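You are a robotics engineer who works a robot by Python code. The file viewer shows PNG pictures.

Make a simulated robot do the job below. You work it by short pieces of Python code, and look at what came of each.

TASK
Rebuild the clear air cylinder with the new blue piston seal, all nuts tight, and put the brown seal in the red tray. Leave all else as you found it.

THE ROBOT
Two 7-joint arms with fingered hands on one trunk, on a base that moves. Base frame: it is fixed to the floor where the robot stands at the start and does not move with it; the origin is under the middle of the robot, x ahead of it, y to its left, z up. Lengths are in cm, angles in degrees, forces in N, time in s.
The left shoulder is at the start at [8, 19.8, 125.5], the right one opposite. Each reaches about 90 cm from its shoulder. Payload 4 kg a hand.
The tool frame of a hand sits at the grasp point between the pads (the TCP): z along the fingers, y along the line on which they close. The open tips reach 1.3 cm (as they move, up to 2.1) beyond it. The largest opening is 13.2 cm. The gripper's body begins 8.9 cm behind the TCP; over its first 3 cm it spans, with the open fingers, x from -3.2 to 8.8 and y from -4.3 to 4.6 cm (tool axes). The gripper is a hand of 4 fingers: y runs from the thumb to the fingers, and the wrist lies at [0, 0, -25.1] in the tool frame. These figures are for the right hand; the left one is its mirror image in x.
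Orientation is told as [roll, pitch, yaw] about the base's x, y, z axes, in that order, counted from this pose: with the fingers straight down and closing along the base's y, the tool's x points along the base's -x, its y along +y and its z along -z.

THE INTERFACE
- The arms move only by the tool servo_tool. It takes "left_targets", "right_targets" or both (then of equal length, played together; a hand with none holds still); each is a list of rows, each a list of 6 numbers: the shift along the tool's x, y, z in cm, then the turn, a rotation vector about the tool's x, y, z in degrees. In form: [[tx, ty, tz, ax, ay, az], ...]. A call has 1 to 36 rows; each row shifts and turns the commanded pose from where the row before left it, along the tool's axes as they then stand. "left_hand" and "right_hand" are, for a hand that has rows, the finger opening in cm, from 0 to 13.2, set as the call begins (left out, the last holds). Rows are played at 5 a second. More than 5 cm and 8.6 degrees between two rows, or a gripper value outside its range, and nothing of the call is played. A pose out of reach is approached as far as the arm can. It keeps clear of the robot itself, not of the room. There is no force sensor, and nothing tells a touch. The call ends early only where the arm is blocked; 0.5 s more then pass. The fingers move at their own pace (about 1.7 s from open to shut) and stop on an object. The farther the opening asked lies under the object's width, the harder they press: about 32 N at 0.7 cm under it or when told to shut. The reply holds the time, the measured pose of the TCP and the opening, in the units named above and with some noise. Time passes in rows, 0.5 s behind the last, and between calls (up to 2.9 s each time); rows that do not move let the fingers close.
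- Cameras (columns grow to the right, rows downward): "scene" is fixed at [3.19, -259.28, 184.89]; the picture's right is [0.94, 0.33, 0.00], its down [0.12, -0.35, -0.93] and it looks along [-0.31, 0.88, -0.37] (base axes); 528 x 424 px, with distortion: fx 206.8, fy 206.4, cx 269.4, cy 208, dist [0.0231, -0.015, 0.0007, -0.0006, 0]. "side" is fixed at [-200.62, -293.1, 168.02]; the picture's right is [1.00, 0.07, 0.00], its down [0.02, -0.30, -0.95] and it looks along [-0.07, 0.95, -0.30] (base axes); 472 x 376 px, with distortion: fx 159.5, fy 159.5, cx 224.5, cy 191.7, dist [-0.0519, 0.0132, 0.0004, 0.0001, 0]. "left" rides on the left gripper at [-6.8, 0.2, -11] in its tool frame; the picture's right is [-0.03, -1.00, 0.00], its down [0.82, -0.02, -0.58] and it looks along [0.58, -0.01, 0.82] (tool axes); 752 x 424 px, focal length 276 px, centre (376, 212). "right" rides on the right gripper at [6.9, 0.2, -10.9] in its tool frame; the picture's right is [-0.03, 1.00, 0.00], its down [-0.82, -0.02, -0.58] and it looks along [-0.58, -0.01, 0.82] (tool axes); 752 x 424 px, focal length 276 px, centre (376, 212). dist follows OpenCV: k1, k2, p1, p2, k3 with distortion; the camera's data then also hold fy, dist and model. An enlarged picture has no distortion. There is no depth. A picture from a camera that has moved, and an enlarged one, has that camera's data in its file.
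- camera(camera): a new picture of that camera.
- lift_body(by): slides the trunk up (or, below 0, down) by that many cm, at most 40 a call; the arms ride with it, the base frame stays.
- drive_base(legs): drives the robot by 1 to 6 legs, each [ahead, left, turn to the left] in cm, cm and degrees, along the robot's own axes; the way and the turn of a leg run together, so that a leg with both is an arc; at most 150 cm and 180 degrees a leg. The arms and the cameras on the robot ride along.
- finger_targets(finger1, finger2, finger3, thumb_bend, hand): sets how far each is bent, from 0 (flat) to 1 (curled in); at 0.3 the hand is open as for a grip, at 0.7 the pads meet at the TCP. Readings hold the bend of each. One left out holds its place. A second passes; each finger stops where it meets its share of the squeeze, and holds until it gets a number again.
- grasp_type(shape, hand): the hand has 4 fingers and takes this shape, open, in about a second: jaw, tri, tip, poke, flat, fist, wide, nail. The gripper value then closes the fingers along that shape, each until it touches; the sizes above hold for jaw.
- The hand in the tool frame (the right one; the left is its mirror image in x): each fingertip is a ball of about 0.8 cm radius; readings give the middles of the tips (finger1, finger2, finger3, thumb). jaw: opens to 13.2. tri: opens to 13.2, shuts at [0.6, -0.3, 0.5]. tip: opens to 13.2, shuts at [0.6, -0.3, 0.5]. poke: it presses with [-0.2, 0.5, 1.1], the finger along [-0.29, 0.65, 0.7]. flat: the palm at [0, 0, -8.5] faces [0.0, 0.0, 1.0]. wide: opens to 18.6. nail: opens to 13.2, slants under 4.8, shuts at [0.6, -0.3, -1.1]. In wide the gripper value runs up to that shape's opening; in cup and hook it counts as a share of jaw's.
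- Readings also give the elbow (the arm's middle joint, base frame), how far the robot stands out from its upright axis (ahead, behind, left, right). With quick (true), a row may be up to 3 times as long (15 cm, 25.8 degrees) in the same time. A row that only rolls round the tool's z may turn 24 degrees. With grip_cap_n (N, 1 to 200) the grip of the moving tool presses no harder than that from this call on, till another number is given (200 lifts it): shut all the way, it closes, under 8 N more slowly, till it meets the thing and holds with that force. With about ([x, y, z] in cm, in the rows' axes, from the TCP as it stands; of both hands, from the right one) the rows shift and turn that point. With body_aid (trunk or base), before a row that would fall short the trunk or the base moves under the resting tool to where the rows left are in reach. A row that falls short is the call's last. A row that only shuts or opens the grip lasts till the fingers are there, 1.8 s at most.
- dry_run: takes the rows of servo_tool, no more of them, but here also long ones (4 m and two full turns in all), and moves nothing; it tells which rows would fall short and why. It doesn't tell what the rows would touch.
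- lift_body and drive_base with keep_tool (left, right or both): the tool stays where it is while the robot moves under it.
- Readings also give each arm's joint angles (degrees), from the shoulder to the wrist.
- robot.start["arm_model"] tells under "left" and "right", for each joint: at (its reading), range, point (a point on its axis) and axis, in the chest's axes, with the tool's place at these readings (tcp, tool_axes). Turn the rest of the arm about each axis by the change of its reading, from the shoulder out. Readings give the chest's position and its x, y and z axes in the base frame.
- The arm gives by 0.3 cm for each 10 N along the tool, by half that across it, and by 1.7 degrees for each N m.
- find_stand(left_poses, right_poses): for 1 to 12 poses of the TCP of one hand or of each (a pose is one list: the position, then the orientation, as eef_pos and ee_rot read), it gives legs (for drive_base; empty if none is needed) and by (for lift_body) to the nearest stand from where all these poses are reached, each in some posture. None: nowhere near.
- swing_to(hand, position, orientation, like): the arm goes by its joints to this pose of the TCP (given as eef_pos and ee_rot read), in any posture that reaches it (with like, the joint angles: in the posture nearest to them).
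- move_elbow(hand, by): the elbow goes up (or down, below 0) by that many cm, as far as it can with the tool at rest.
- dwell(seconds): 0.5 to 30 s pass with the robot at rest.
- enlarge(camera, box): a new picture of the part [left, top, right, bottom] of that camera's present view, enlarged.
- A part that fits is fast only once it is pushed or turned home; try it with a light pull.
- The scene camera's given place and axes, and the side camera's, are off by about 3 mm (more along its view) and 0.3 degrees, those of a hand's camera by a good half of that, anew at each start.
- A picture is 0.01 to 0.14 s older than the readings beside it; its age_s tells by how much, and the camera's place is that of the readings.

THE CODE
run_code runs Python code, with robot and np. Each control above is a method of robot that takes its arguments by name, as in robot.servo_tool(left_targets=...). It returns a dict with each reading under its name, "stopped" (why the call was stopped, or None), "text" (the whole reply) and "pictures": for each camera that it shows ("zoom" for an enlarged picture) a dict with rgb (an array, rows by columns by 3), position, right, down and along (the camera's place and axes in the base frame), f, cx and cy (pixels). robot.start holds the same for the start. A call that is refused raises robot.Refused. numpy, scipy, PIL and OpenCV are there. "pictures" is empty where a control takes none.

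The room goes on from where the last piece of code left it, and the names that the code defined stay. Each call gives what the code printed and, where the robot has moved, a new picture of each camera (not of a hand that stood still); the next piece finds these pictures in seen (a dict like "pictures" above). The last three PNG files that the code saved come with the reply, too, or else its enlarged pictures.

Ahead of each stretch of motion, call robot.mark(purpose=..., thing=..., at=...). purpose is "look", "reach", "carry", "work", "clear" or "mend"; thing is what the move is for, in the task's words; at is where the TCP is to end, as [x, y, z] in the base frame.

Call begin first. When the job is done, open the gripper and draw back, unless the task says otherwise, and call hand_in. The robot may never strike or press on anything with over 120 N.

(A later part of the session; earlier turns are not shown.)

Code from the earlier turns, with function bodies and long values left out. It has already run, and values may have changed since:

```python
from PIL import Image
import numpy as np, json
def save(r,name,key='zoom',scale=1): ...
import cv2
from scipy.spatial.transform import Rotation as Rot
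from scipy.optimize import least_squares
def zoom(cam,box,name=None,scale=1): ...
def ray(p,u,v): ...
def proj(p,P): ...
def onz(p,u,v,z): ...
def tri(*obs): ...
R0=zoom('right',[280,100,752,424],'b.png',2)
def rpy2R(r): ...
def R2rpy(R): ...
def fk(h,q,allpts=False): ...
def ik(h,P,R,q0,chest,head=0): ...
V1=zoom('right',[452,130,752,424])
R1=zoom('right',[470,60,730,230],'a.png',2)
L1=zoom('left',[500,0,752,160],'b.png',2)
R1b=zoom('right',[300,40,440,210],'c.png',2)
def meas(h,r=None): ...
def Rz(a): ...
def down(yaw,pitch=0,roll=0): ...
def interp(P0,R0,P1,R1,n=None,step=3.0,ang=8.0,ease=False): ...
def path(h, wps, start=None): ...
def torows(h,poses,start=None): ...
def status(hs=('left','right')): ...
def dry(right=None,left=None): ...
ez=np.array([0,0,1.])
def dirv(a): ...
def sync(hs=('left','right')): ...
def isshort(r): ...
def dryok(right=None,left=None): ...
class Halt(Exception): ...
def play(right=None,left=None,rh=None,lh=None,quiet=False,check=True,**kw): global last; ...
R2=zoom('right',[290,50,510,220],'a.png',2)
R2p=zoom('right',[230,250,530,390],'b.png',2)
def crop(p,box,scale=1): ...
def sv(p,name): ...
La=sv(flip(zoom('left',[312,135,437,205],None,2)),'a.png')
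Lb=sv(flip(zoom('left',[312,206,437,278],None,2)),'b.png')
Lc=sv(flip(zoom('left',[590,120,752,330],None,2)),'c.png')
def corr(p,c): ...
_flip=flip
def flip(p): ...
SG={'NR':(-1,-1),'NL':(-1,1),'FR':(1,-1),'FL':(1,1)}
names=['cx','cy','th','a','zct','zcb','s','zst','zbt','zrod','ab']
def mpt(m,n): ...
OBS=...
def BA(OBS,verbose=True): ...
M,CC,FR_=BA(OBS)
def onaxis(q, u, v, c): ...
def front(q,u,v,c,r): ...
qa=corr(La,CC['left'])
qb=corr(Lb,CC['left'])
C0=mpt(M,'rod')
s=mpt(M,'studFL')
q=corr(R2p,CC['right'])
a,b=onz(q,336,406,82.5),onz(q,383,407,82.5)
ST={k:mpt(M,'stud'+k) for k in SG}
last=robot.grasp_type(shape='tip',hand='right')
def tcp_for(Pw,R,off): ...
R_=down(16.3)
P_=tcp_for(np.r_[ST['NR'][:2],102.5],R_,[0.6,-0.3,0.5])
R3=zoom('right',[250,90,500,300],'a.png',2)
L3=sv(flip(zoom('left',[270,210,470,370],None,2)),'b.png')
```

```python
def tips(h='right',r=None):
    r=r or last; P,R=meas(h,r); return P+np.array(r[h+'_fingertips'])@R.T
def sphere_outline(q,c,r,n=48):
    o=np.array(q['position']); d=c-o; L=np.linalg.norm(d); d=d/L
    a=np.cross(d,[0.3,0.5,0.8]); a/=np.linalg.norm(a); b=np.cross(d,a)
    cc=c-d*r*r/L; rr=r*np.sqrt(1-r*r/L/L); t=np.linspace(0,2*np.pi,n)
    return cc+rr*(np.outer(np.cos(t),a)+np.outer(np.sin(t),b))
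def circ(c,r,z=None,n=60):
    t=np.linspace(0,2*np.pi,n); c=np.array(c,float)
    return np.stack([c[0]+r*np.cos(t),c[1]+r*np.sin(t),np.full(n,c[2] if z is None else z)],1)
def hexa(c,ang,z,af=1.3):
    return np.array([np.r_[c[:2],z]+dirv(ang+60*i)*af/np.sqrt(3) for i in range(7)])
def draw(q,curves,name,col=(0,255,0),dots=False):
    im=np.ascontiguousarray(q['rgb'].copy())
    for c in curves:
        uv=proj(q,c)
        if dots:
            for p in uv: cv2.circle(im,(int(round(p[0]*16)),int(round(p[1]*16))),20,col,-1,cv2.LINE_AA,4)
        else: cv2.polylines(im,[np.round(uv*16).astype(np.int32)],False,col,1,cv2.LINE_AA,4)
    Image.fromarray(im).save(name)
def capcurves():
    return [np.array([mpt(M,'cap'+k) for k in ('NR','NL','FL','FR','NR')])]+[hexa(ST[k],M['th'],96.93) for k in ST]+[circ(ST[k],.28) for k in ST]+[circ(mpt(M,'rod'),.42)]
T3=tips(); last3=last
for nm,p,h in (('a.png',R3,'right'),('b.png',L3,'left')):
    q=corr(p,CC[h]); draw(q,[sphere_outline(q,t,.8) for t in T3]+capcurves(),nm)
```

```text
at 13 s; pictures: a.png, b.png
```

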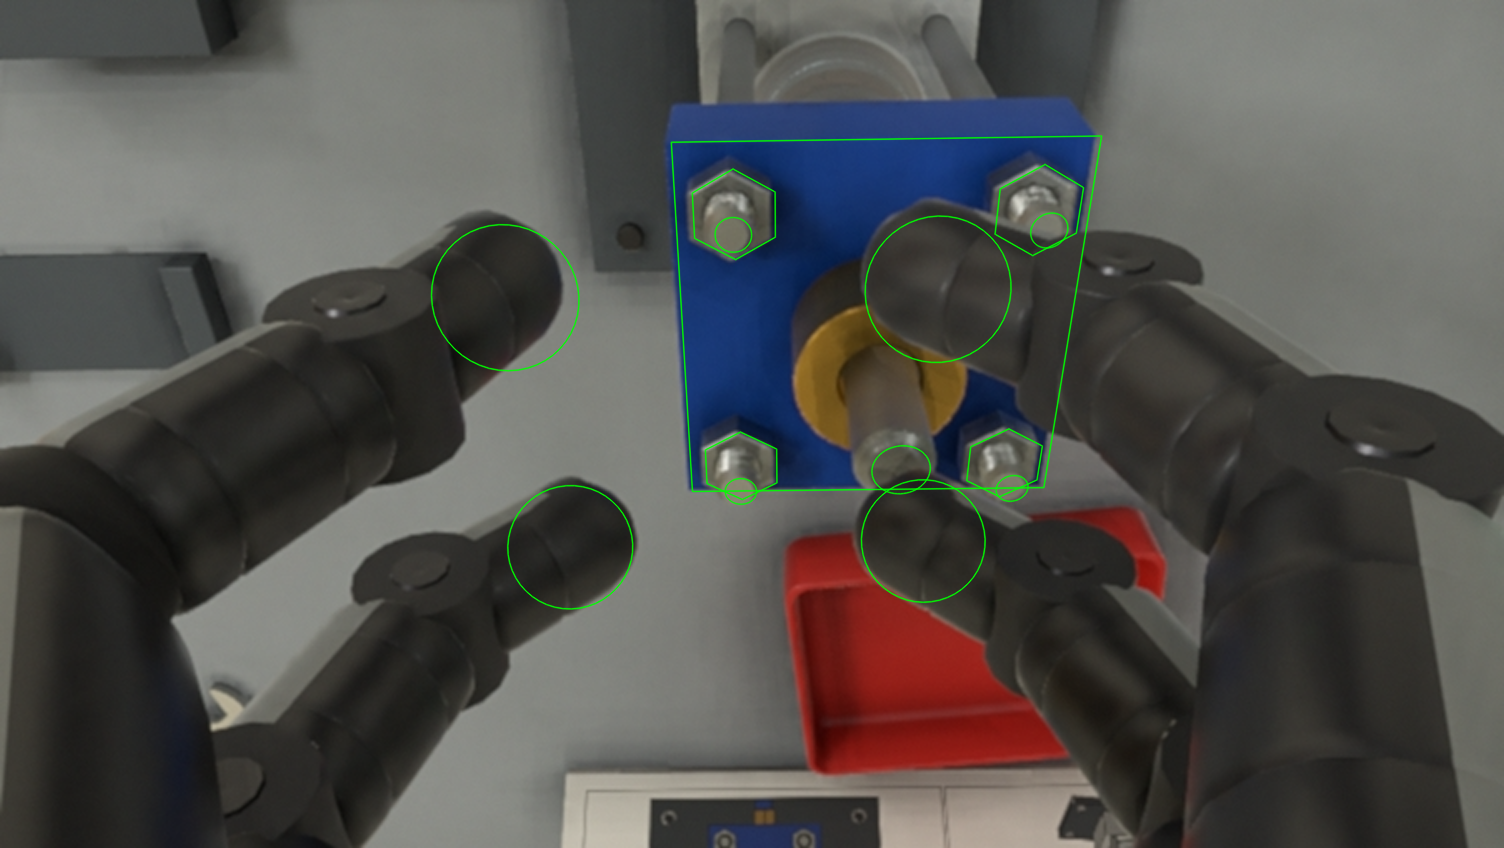

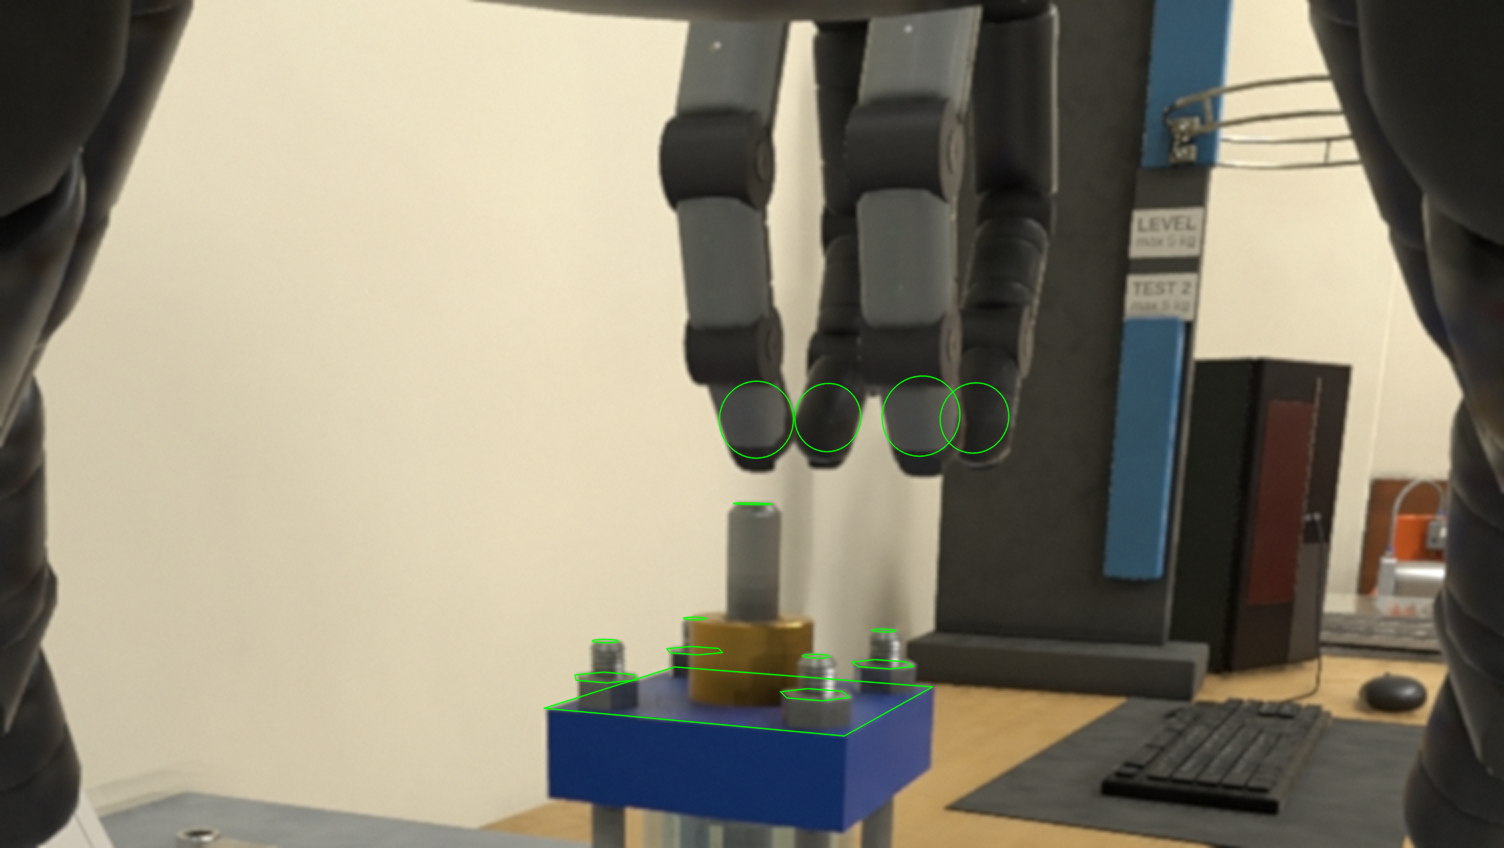

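```python
last=robot.dwell(seconds=0.5); status(); print(last['right_fingertips'],last['right_bend'])
R3=zoom('right',[300,120,440,250],None,2)
L3=flip(zoom('left',[310,230,435,330],None,2))
T3=tips()
for nm,p,h in (('a.png',R3,'right'),('b.png',L3,'left')):
    q=corr(p,CC[h]); draw(q,[sphere_outline(q,t,.8) for t in T3]+capcurves(),nm)
```

```text
left t 13.3 pos [50.07 24.2  97.97] rot [0.0, 39.7, 128.0] open 13.2 err [-0.01  0.05 -0.03] [0.24 0.18 0.  ] q [25.6, -7.0, 23.9, 99.3, 164.5, 146.5, -44.2]
right t 13.3 pos [ 61.37   5.23 103.06] rot [-0.1, -0.3, 16.7] open 1.9 err [-0.08 -0.07  0.06] [-0.01 -0.32  0.4 ] q [-23.3, 1.1, 70.4, 40.3, 121.8, 145.2, 54.6]
[[1.81, 1.27, 0.37], [-1.76, 1.32, 0.41], [-1.74, -1.3, 0.38], [1.72, -1.62, 0.46]] [0.68, 0.68, 0.68, 0.64]
at 13 s; pictures: scene, right, side, a.png, b.png
```

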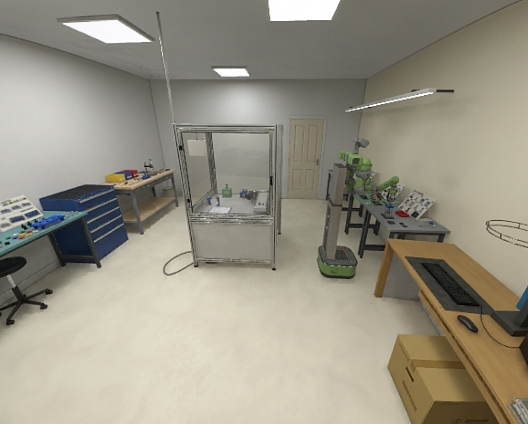

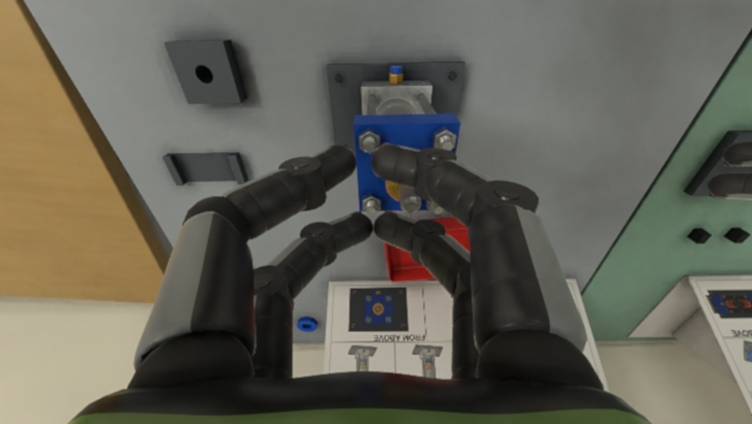

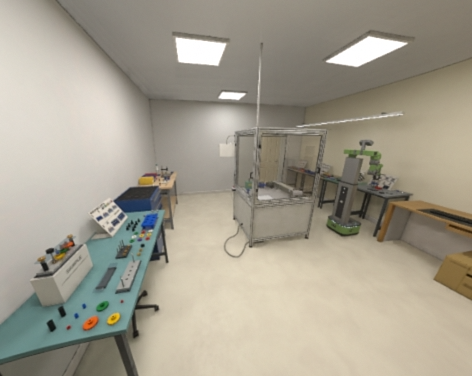

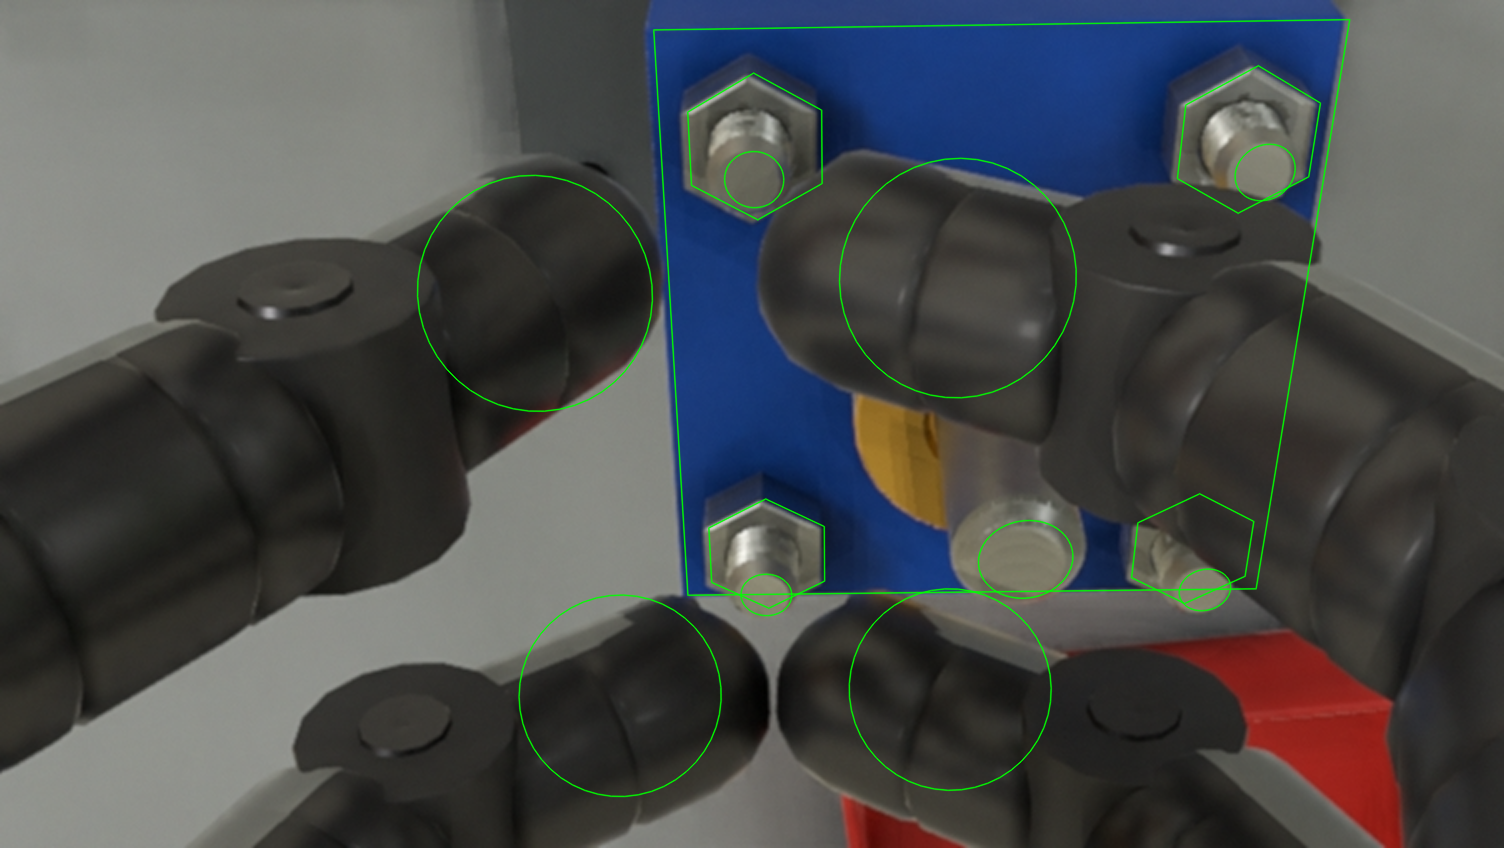

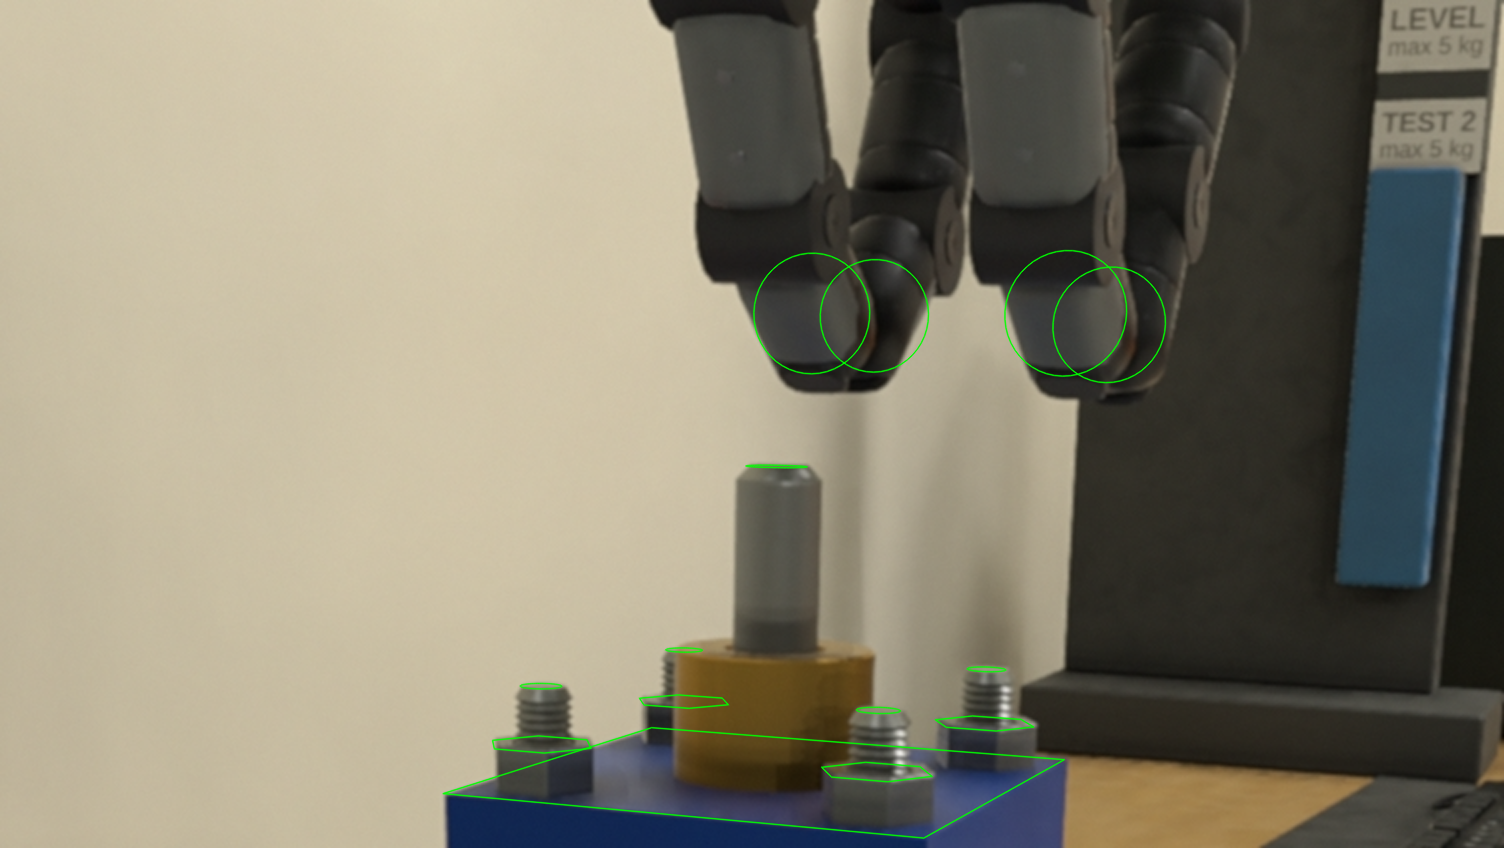

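```python
r=robot.dry_run(right_targets=[[0,0,0,0,0,0]]); print(r['text']); print(r.keys())
P,R=meas('right')
ft=[v for k,v in r.items() if 'fingertips' in k][0]
print((np.array(ft)-P)@R)
p=zoom('right',[300,120,440,250],'a.png',1)
```

```text
every row is in reach
right fingertips at the last pose, as now bent (base frame): [[59.2, 6.0, 102.6], [62.6, 7.0, 102.6], [63.4, 4.5, 102.6], [60.0, 3.2, 102.6]]
dict_keys(['stopped', 'text', 'every row is in reach', 'right fingertips at the last pose, as now bent (base frame)', 'pictures'])
[[ 1.86  1.36  0.45]
 [-1.68  1.34  0.47]
 [-1.73 -1.28  0.47]
 [ 1.9  -1.55  0.45]]
at 13 s; pictures: scene, side, a.png
```

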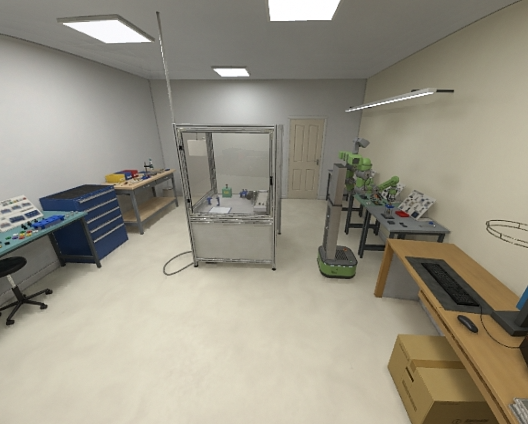

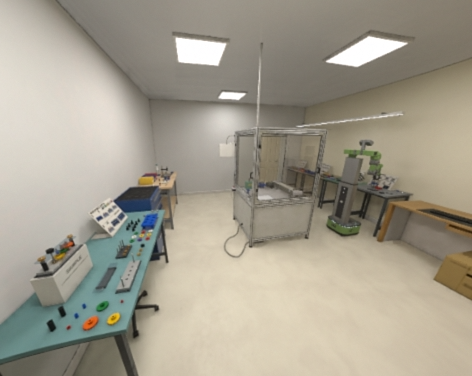

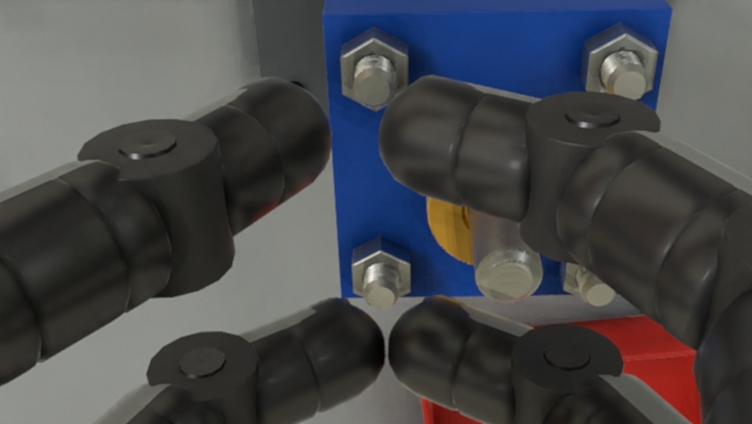

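```python
last=robot.grasp_type(shape='jaw',hand='right')
R_=down(16.3); P_=tcp_for(np.r_[ST['NR'][:2],102.6],R_,[-1.8,0,0])
robot.mark(purpose='reach',thing='cap nut (near right)',at=list(map(float,P_)))
play(right=path('right',[(P_,R_,dict(n=10))]),rh=2.6)
print(last['right_fingertips'],last['right_bend'])
R4=zoom('right',[270,120,480,300],None,2)
L4=flip(zoom('left',[310,230,435,330],None,2))
T3=tips()
for nm,p,h in (('a.png',R4,'right'),('b.png',L4,'left')):
    q=corr(p,CC[h]); draw(q,[sphere_outline(q,t,.8) for t in T3]+capcurves(),nm)
```

```text
right t 16.7 pos [ 59.17   4.22 102.51] rot [-0.1, -0.3, 16.7] open 2.61 err [-0.06 -0.12 -0.09] [-0.01 -0.32  0.4 ] q [-24.1, -6.0, 74.5, 44.1, 120.4, 146.9, 54.1]
[[1.79, 1.97, 0.49], [-1.81, 1.87, 0.45], [-1.83, -1.85, 0.52], [1.74, -2.16, 0.53]] [0.63, 0.63, 0.63, 0.62]
at 17 s; pictures: scene, right, side, a.png, b.png
```

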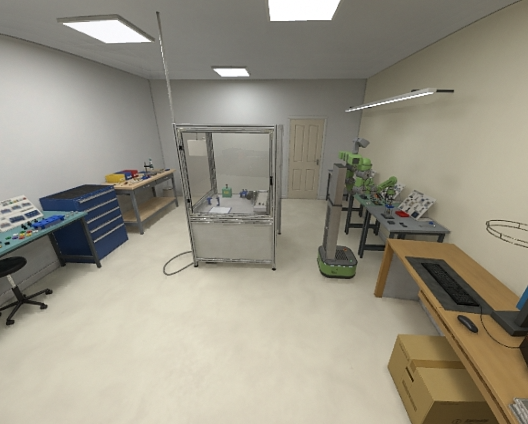

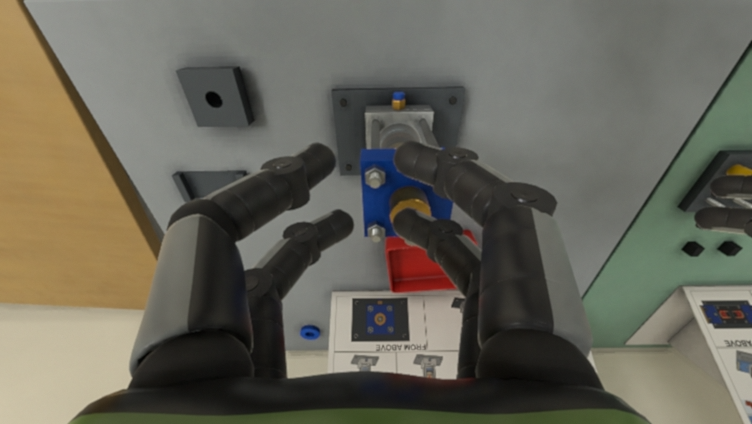

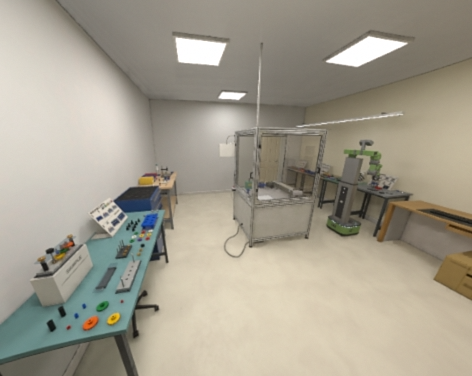

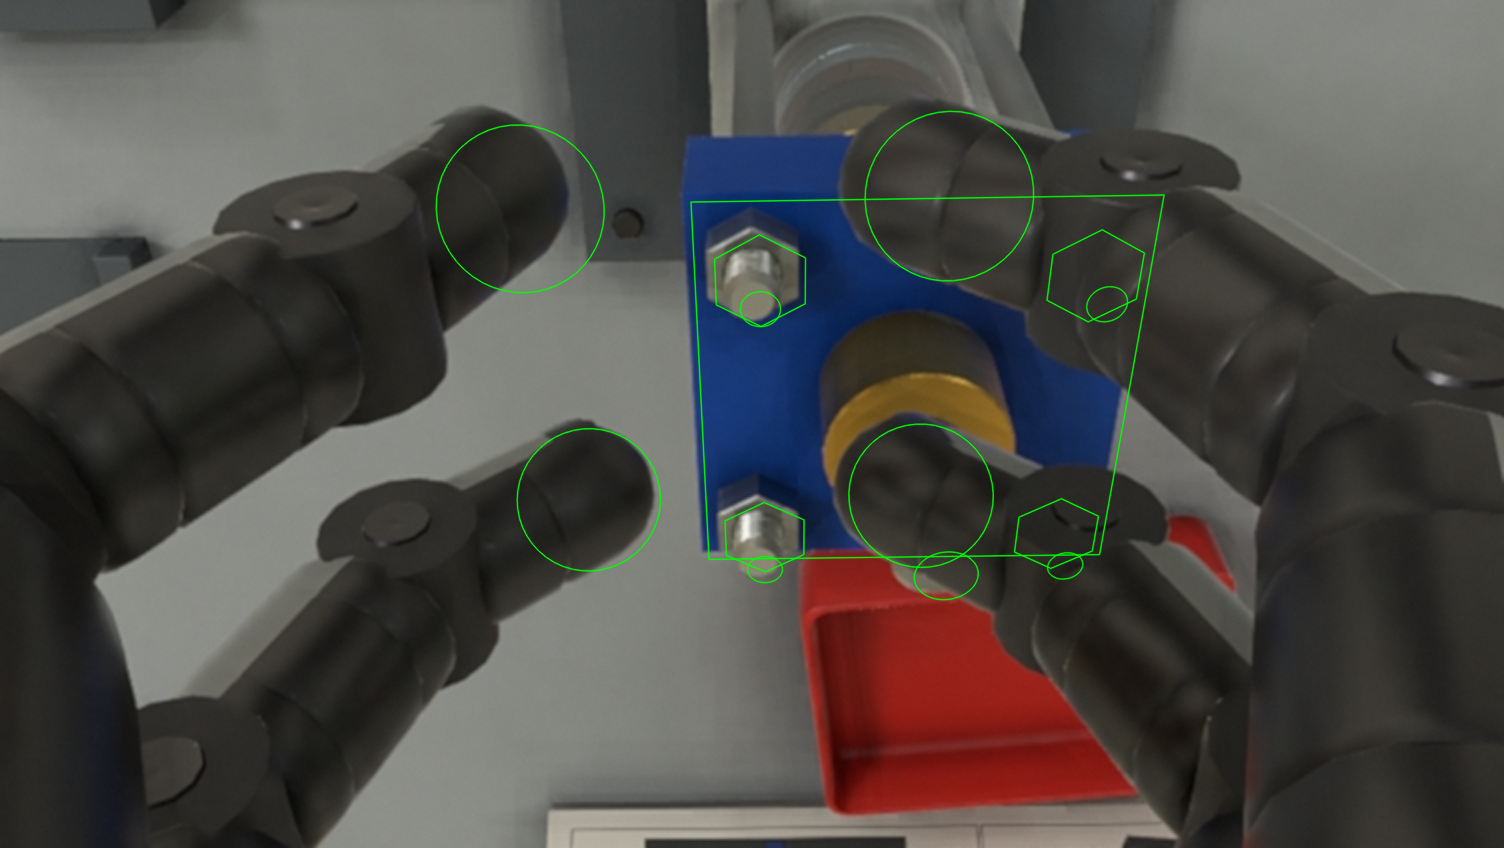

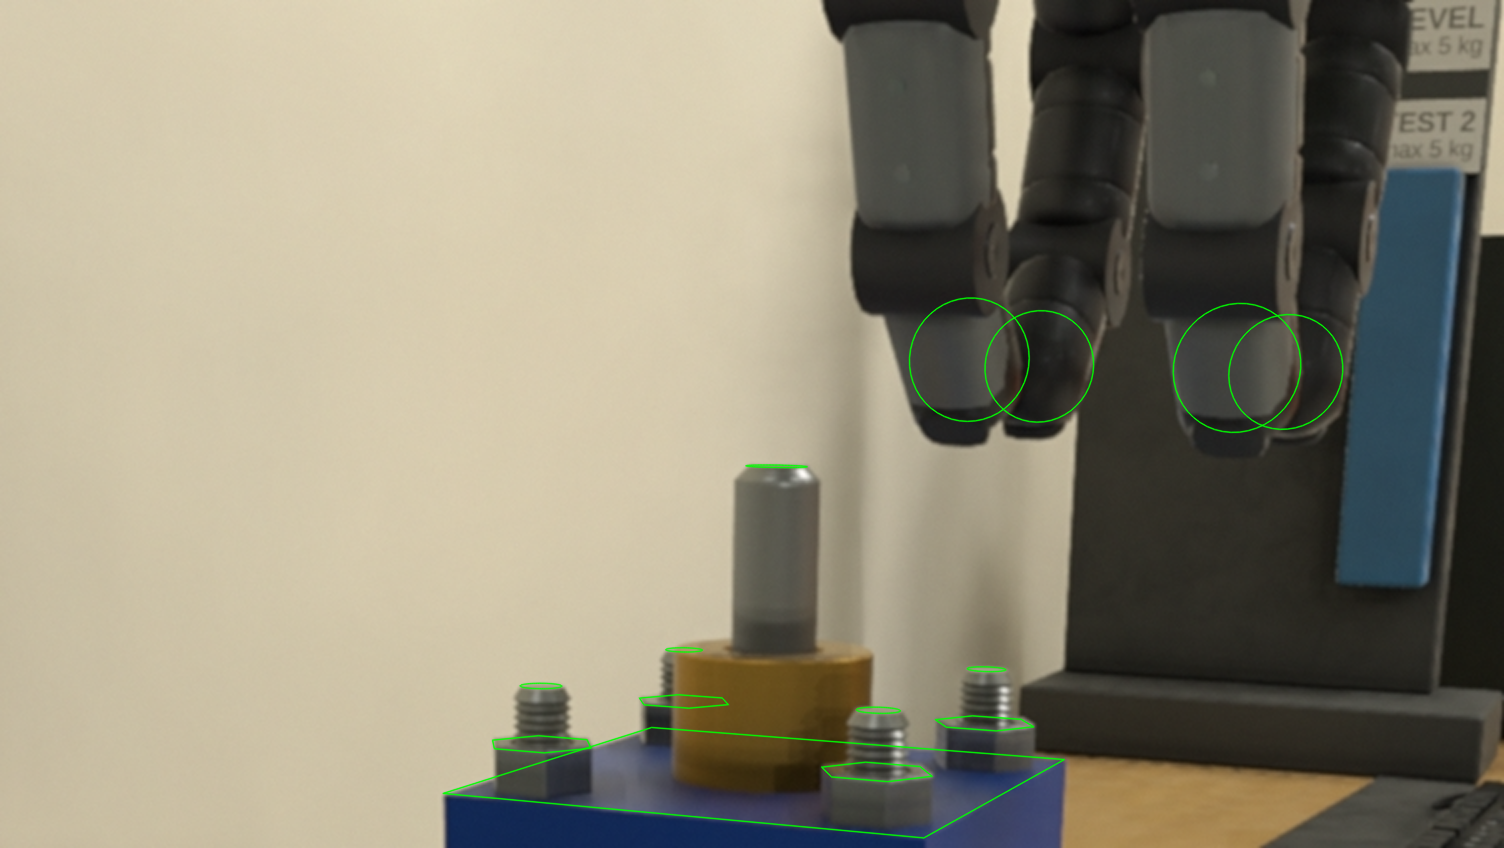

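```python
def ontool(q,u,v,x,h='right',r=None):
    P,R=meas(h,r); o,d=ray(q,u,v); o=R.T@(o-P); d=R.T@d
    return o+d*(x-o[0])/d[0]
q=corr(R4,CC['right'])
for n,uv,x in [('f2 dip',(1088,515),-0.8),('f3 dip',(395,523),-0.8),('f1 dip',(1141,160),2.8),('th dip',(316,206),2.8),('f1 pip',(1455,350),2.85),('f3 pip',(160,770),-0.75),('f2 ball',(905,485),-1.8),('f3 ball',(583,493),-1.8),('f1 ball',(922,183),1.8),('th ball',(487,192),1.8)]:
    print(n,ontool(q,*uv,x))
```

```text
f2 dip [-0.8   3.27 -1.2 ]
f3 dip [-0.8  -3.48 -1.12]
f1 dip [ 2.8   3.3  -1.06]
th dip [ 2.8  -3.34 -1.58]
f1 pip [ 2.85  4.48 -4.15]
f3 pip [-0.75 -4.62 -4.21]
f2 ball [-1.8   1.72  0.63]
f3 ball [-1.8  -1.92  0.6 ]
f1 ball [1.8  1.75 0.79]
th ball [ 1.8  -2.53  0.81]
at 17 s; pictures: none, as the robot has not moved
```

```python
def nutpose(k,yaw,z,x=-1.8):
    R=down(yaw); return tcp_for(np.r_[ST[k][:2],z],R,[x,0,0]),R
def look(rbox=(300,170,450,260),lbox=(312,206,437,278),extra=(),ov=True,tipsov=False):
    global Rv,Lv
    Rv=corr(zoom('right',rbox,None,2),CC['right']); Lv=corr(flip(zoom('left',lbox,None,2)),CC['left'])
    for nm,q in (('a.png',Rv),('b.png',Lv)):
        cs=list(extra)
        if tipsov: cs+=[sphere_outline(q,t,.8) for t in tips()]
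        draw(q,cs if ov else [],nm)
P_,R_=nutpose('NR',19,98.05)
robot.mark(purpose='reach',thing='cap nut (near right)',at=list(map(float,P_)))
play(right=path('right',[(P_+ez*1.0,R_,dict(n=3)),(P_,R_,dict(n=2))]))
print(last['right_fingertips'],last['right_bend'])
look(extra=[hexa(ST['NR'],M['th'],96.93)],tipsov=True)
```

```text
right t 18.0 pos [59.19  4.22 98.02] rot [-0.2, 0.0, 19.4] open 2.61 err [-0.06 -0.04 -0.03] [-0.19 -0.07  0.4 ] q [-24.0, -5.3, 65.5, 48.3, 126.4, 139.2, 57.3]
[[1.82, 2.01, 0.6], [-1.8, 2.04, 0.45], [-1.83, -2.16, 0.51], [1.76, -2.07, 0.45]] [0.62, 0.62, 0.62, 0.62]
at 18 s; pictures: scene, right, side, a.png, b.png
```

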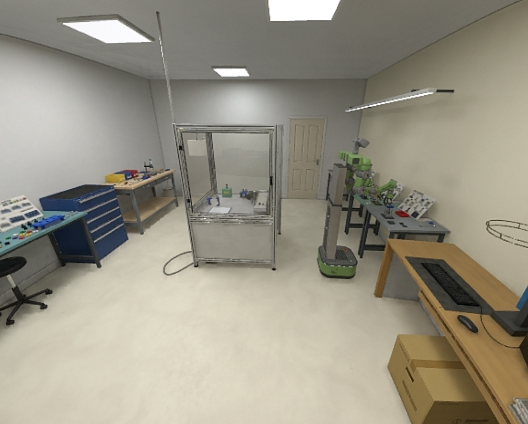

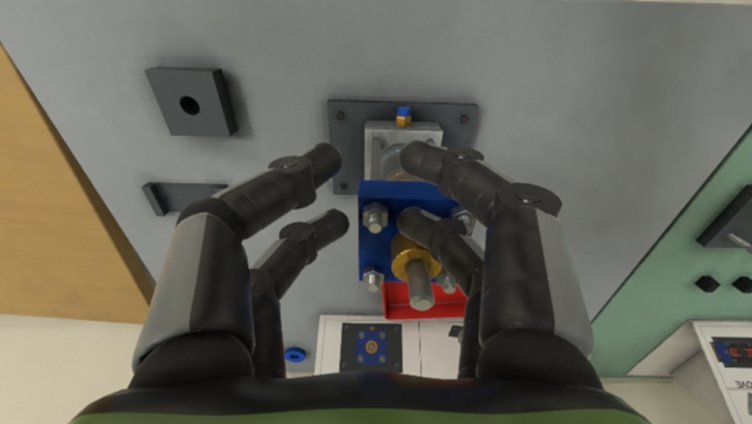

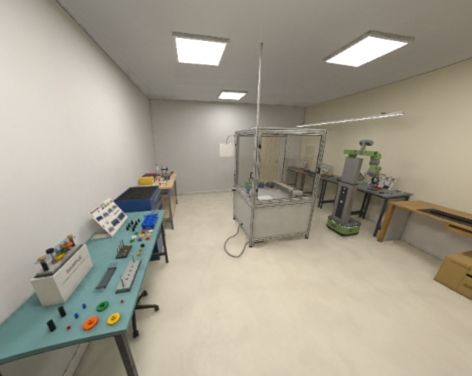

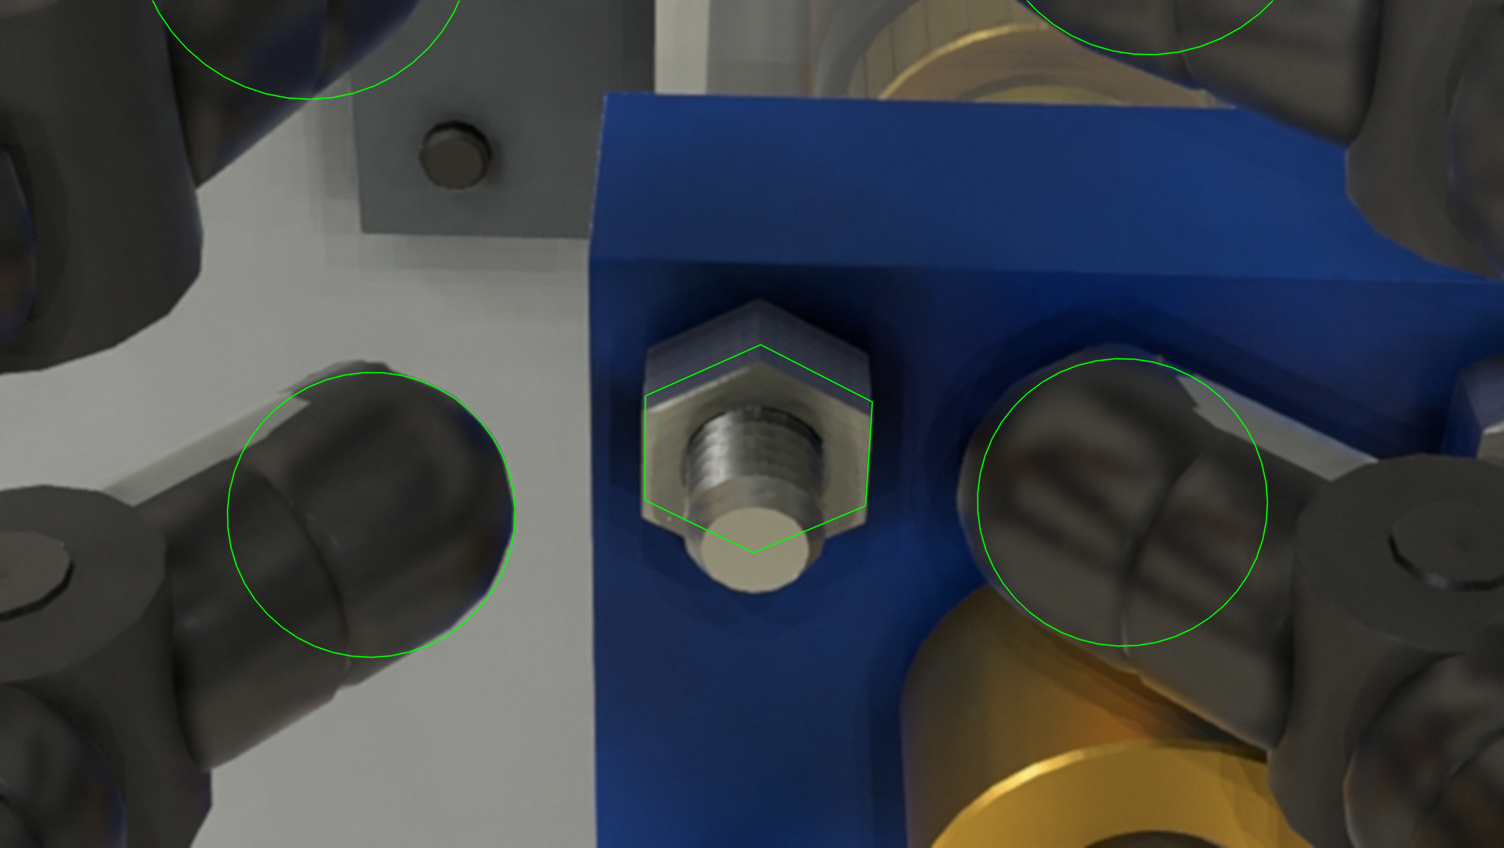

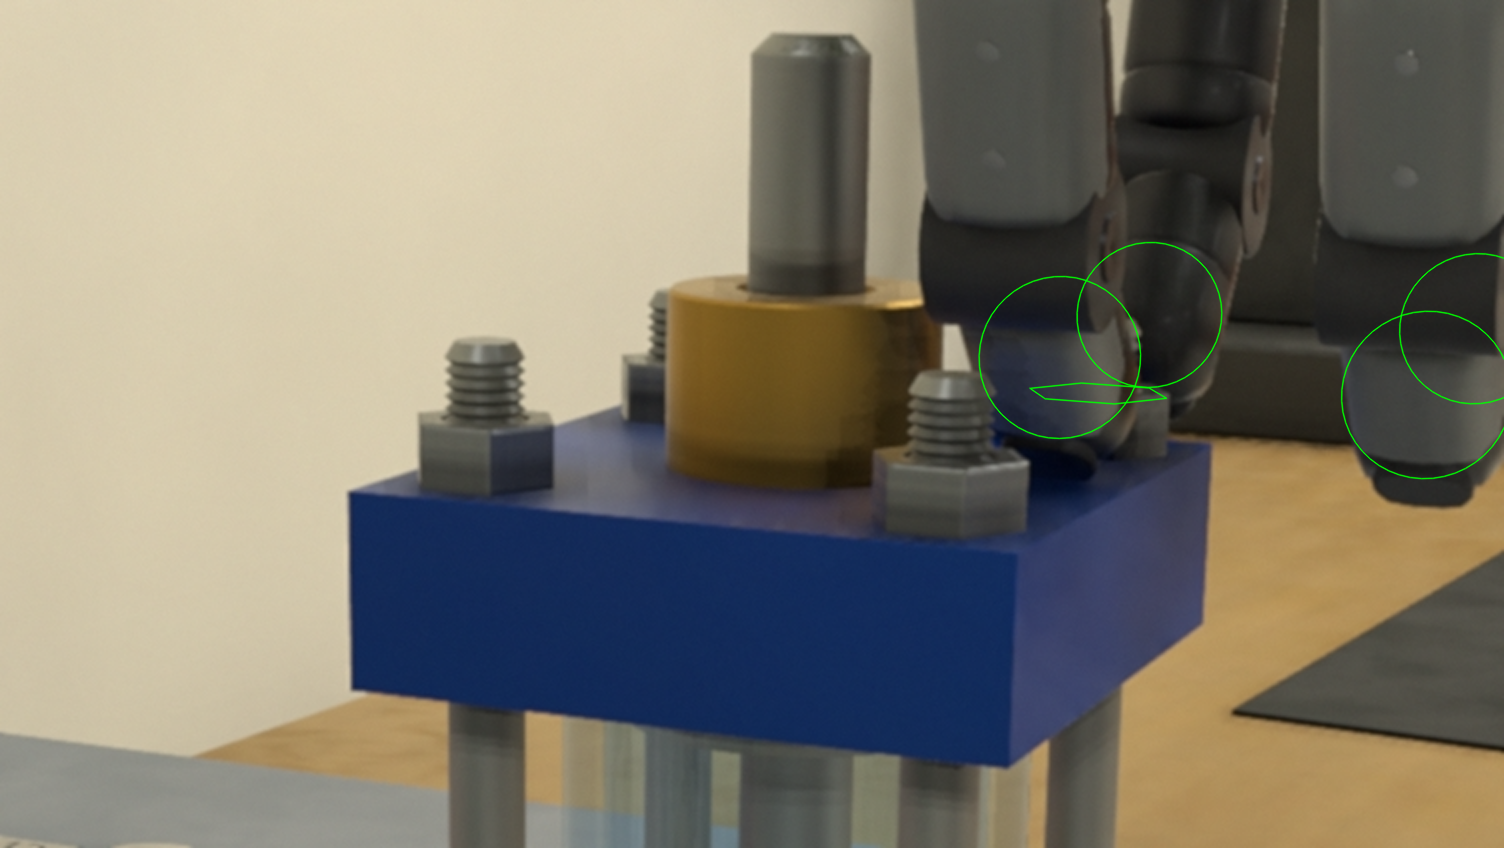

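```python
P_,R_=nutpose('NR',19,97.97)
robot.mark(purpose='work',thing='cap nut (near right)',at=list(map(float,nutpose('NR',64,97.97)[0])))
play(right=[(P_,R_)]*5,rh=0.0)
print(last['right_fingertips'],last['right_bend'])
look(); sv(Rv,'c.png')
play(right=[nutpose('NR',y,97.97) for y in np.linspace(19,64,7)[1:]])
print(last['right_fingertips'],last['right_bend'])
look(extra=[hexa(ST['NR'],M['th'],96.98)])
```

```text
right t 20.3 pos [59.2   4.21 98.05] rot [-0.4, -0.1, 19.1] open 0.07 err [-0.05 -0.05  0.08] [-0.35 -0.23  0.1 ] q [-24.0, -5.4, 65.5, 48.4, 126.4, 139.1, 57.4]
[[1.8, 0.44, 0.3], [-1.84, 0.9, 0.45], [-1.86, -0.7, 0.57], [1.84, -0.38, 0.26]] [0.72, 0.69, 0.7, 0.72]
right t 22.0 pos [60.21  3.26 98.11] rot [-0.2, -0.2, 64.6] open 0.07 err [0.04 0.04 0.14] [ 0.09 -0.27  0.6 ] q [-22.2, -7.2, 71.8, 41.7, 129.9, 134.3, 13.7]
[[1.8, 0.44, 0.3], [-1.84, 0.9, 0.45], [-1.86, -0.7, 0.57], [1.83, -0.35, 0.35]] [0.72, 0.7, 0.7, 0.73]
at 22 s; pictures: scene, right, side, c.png, a.png, b.png
```

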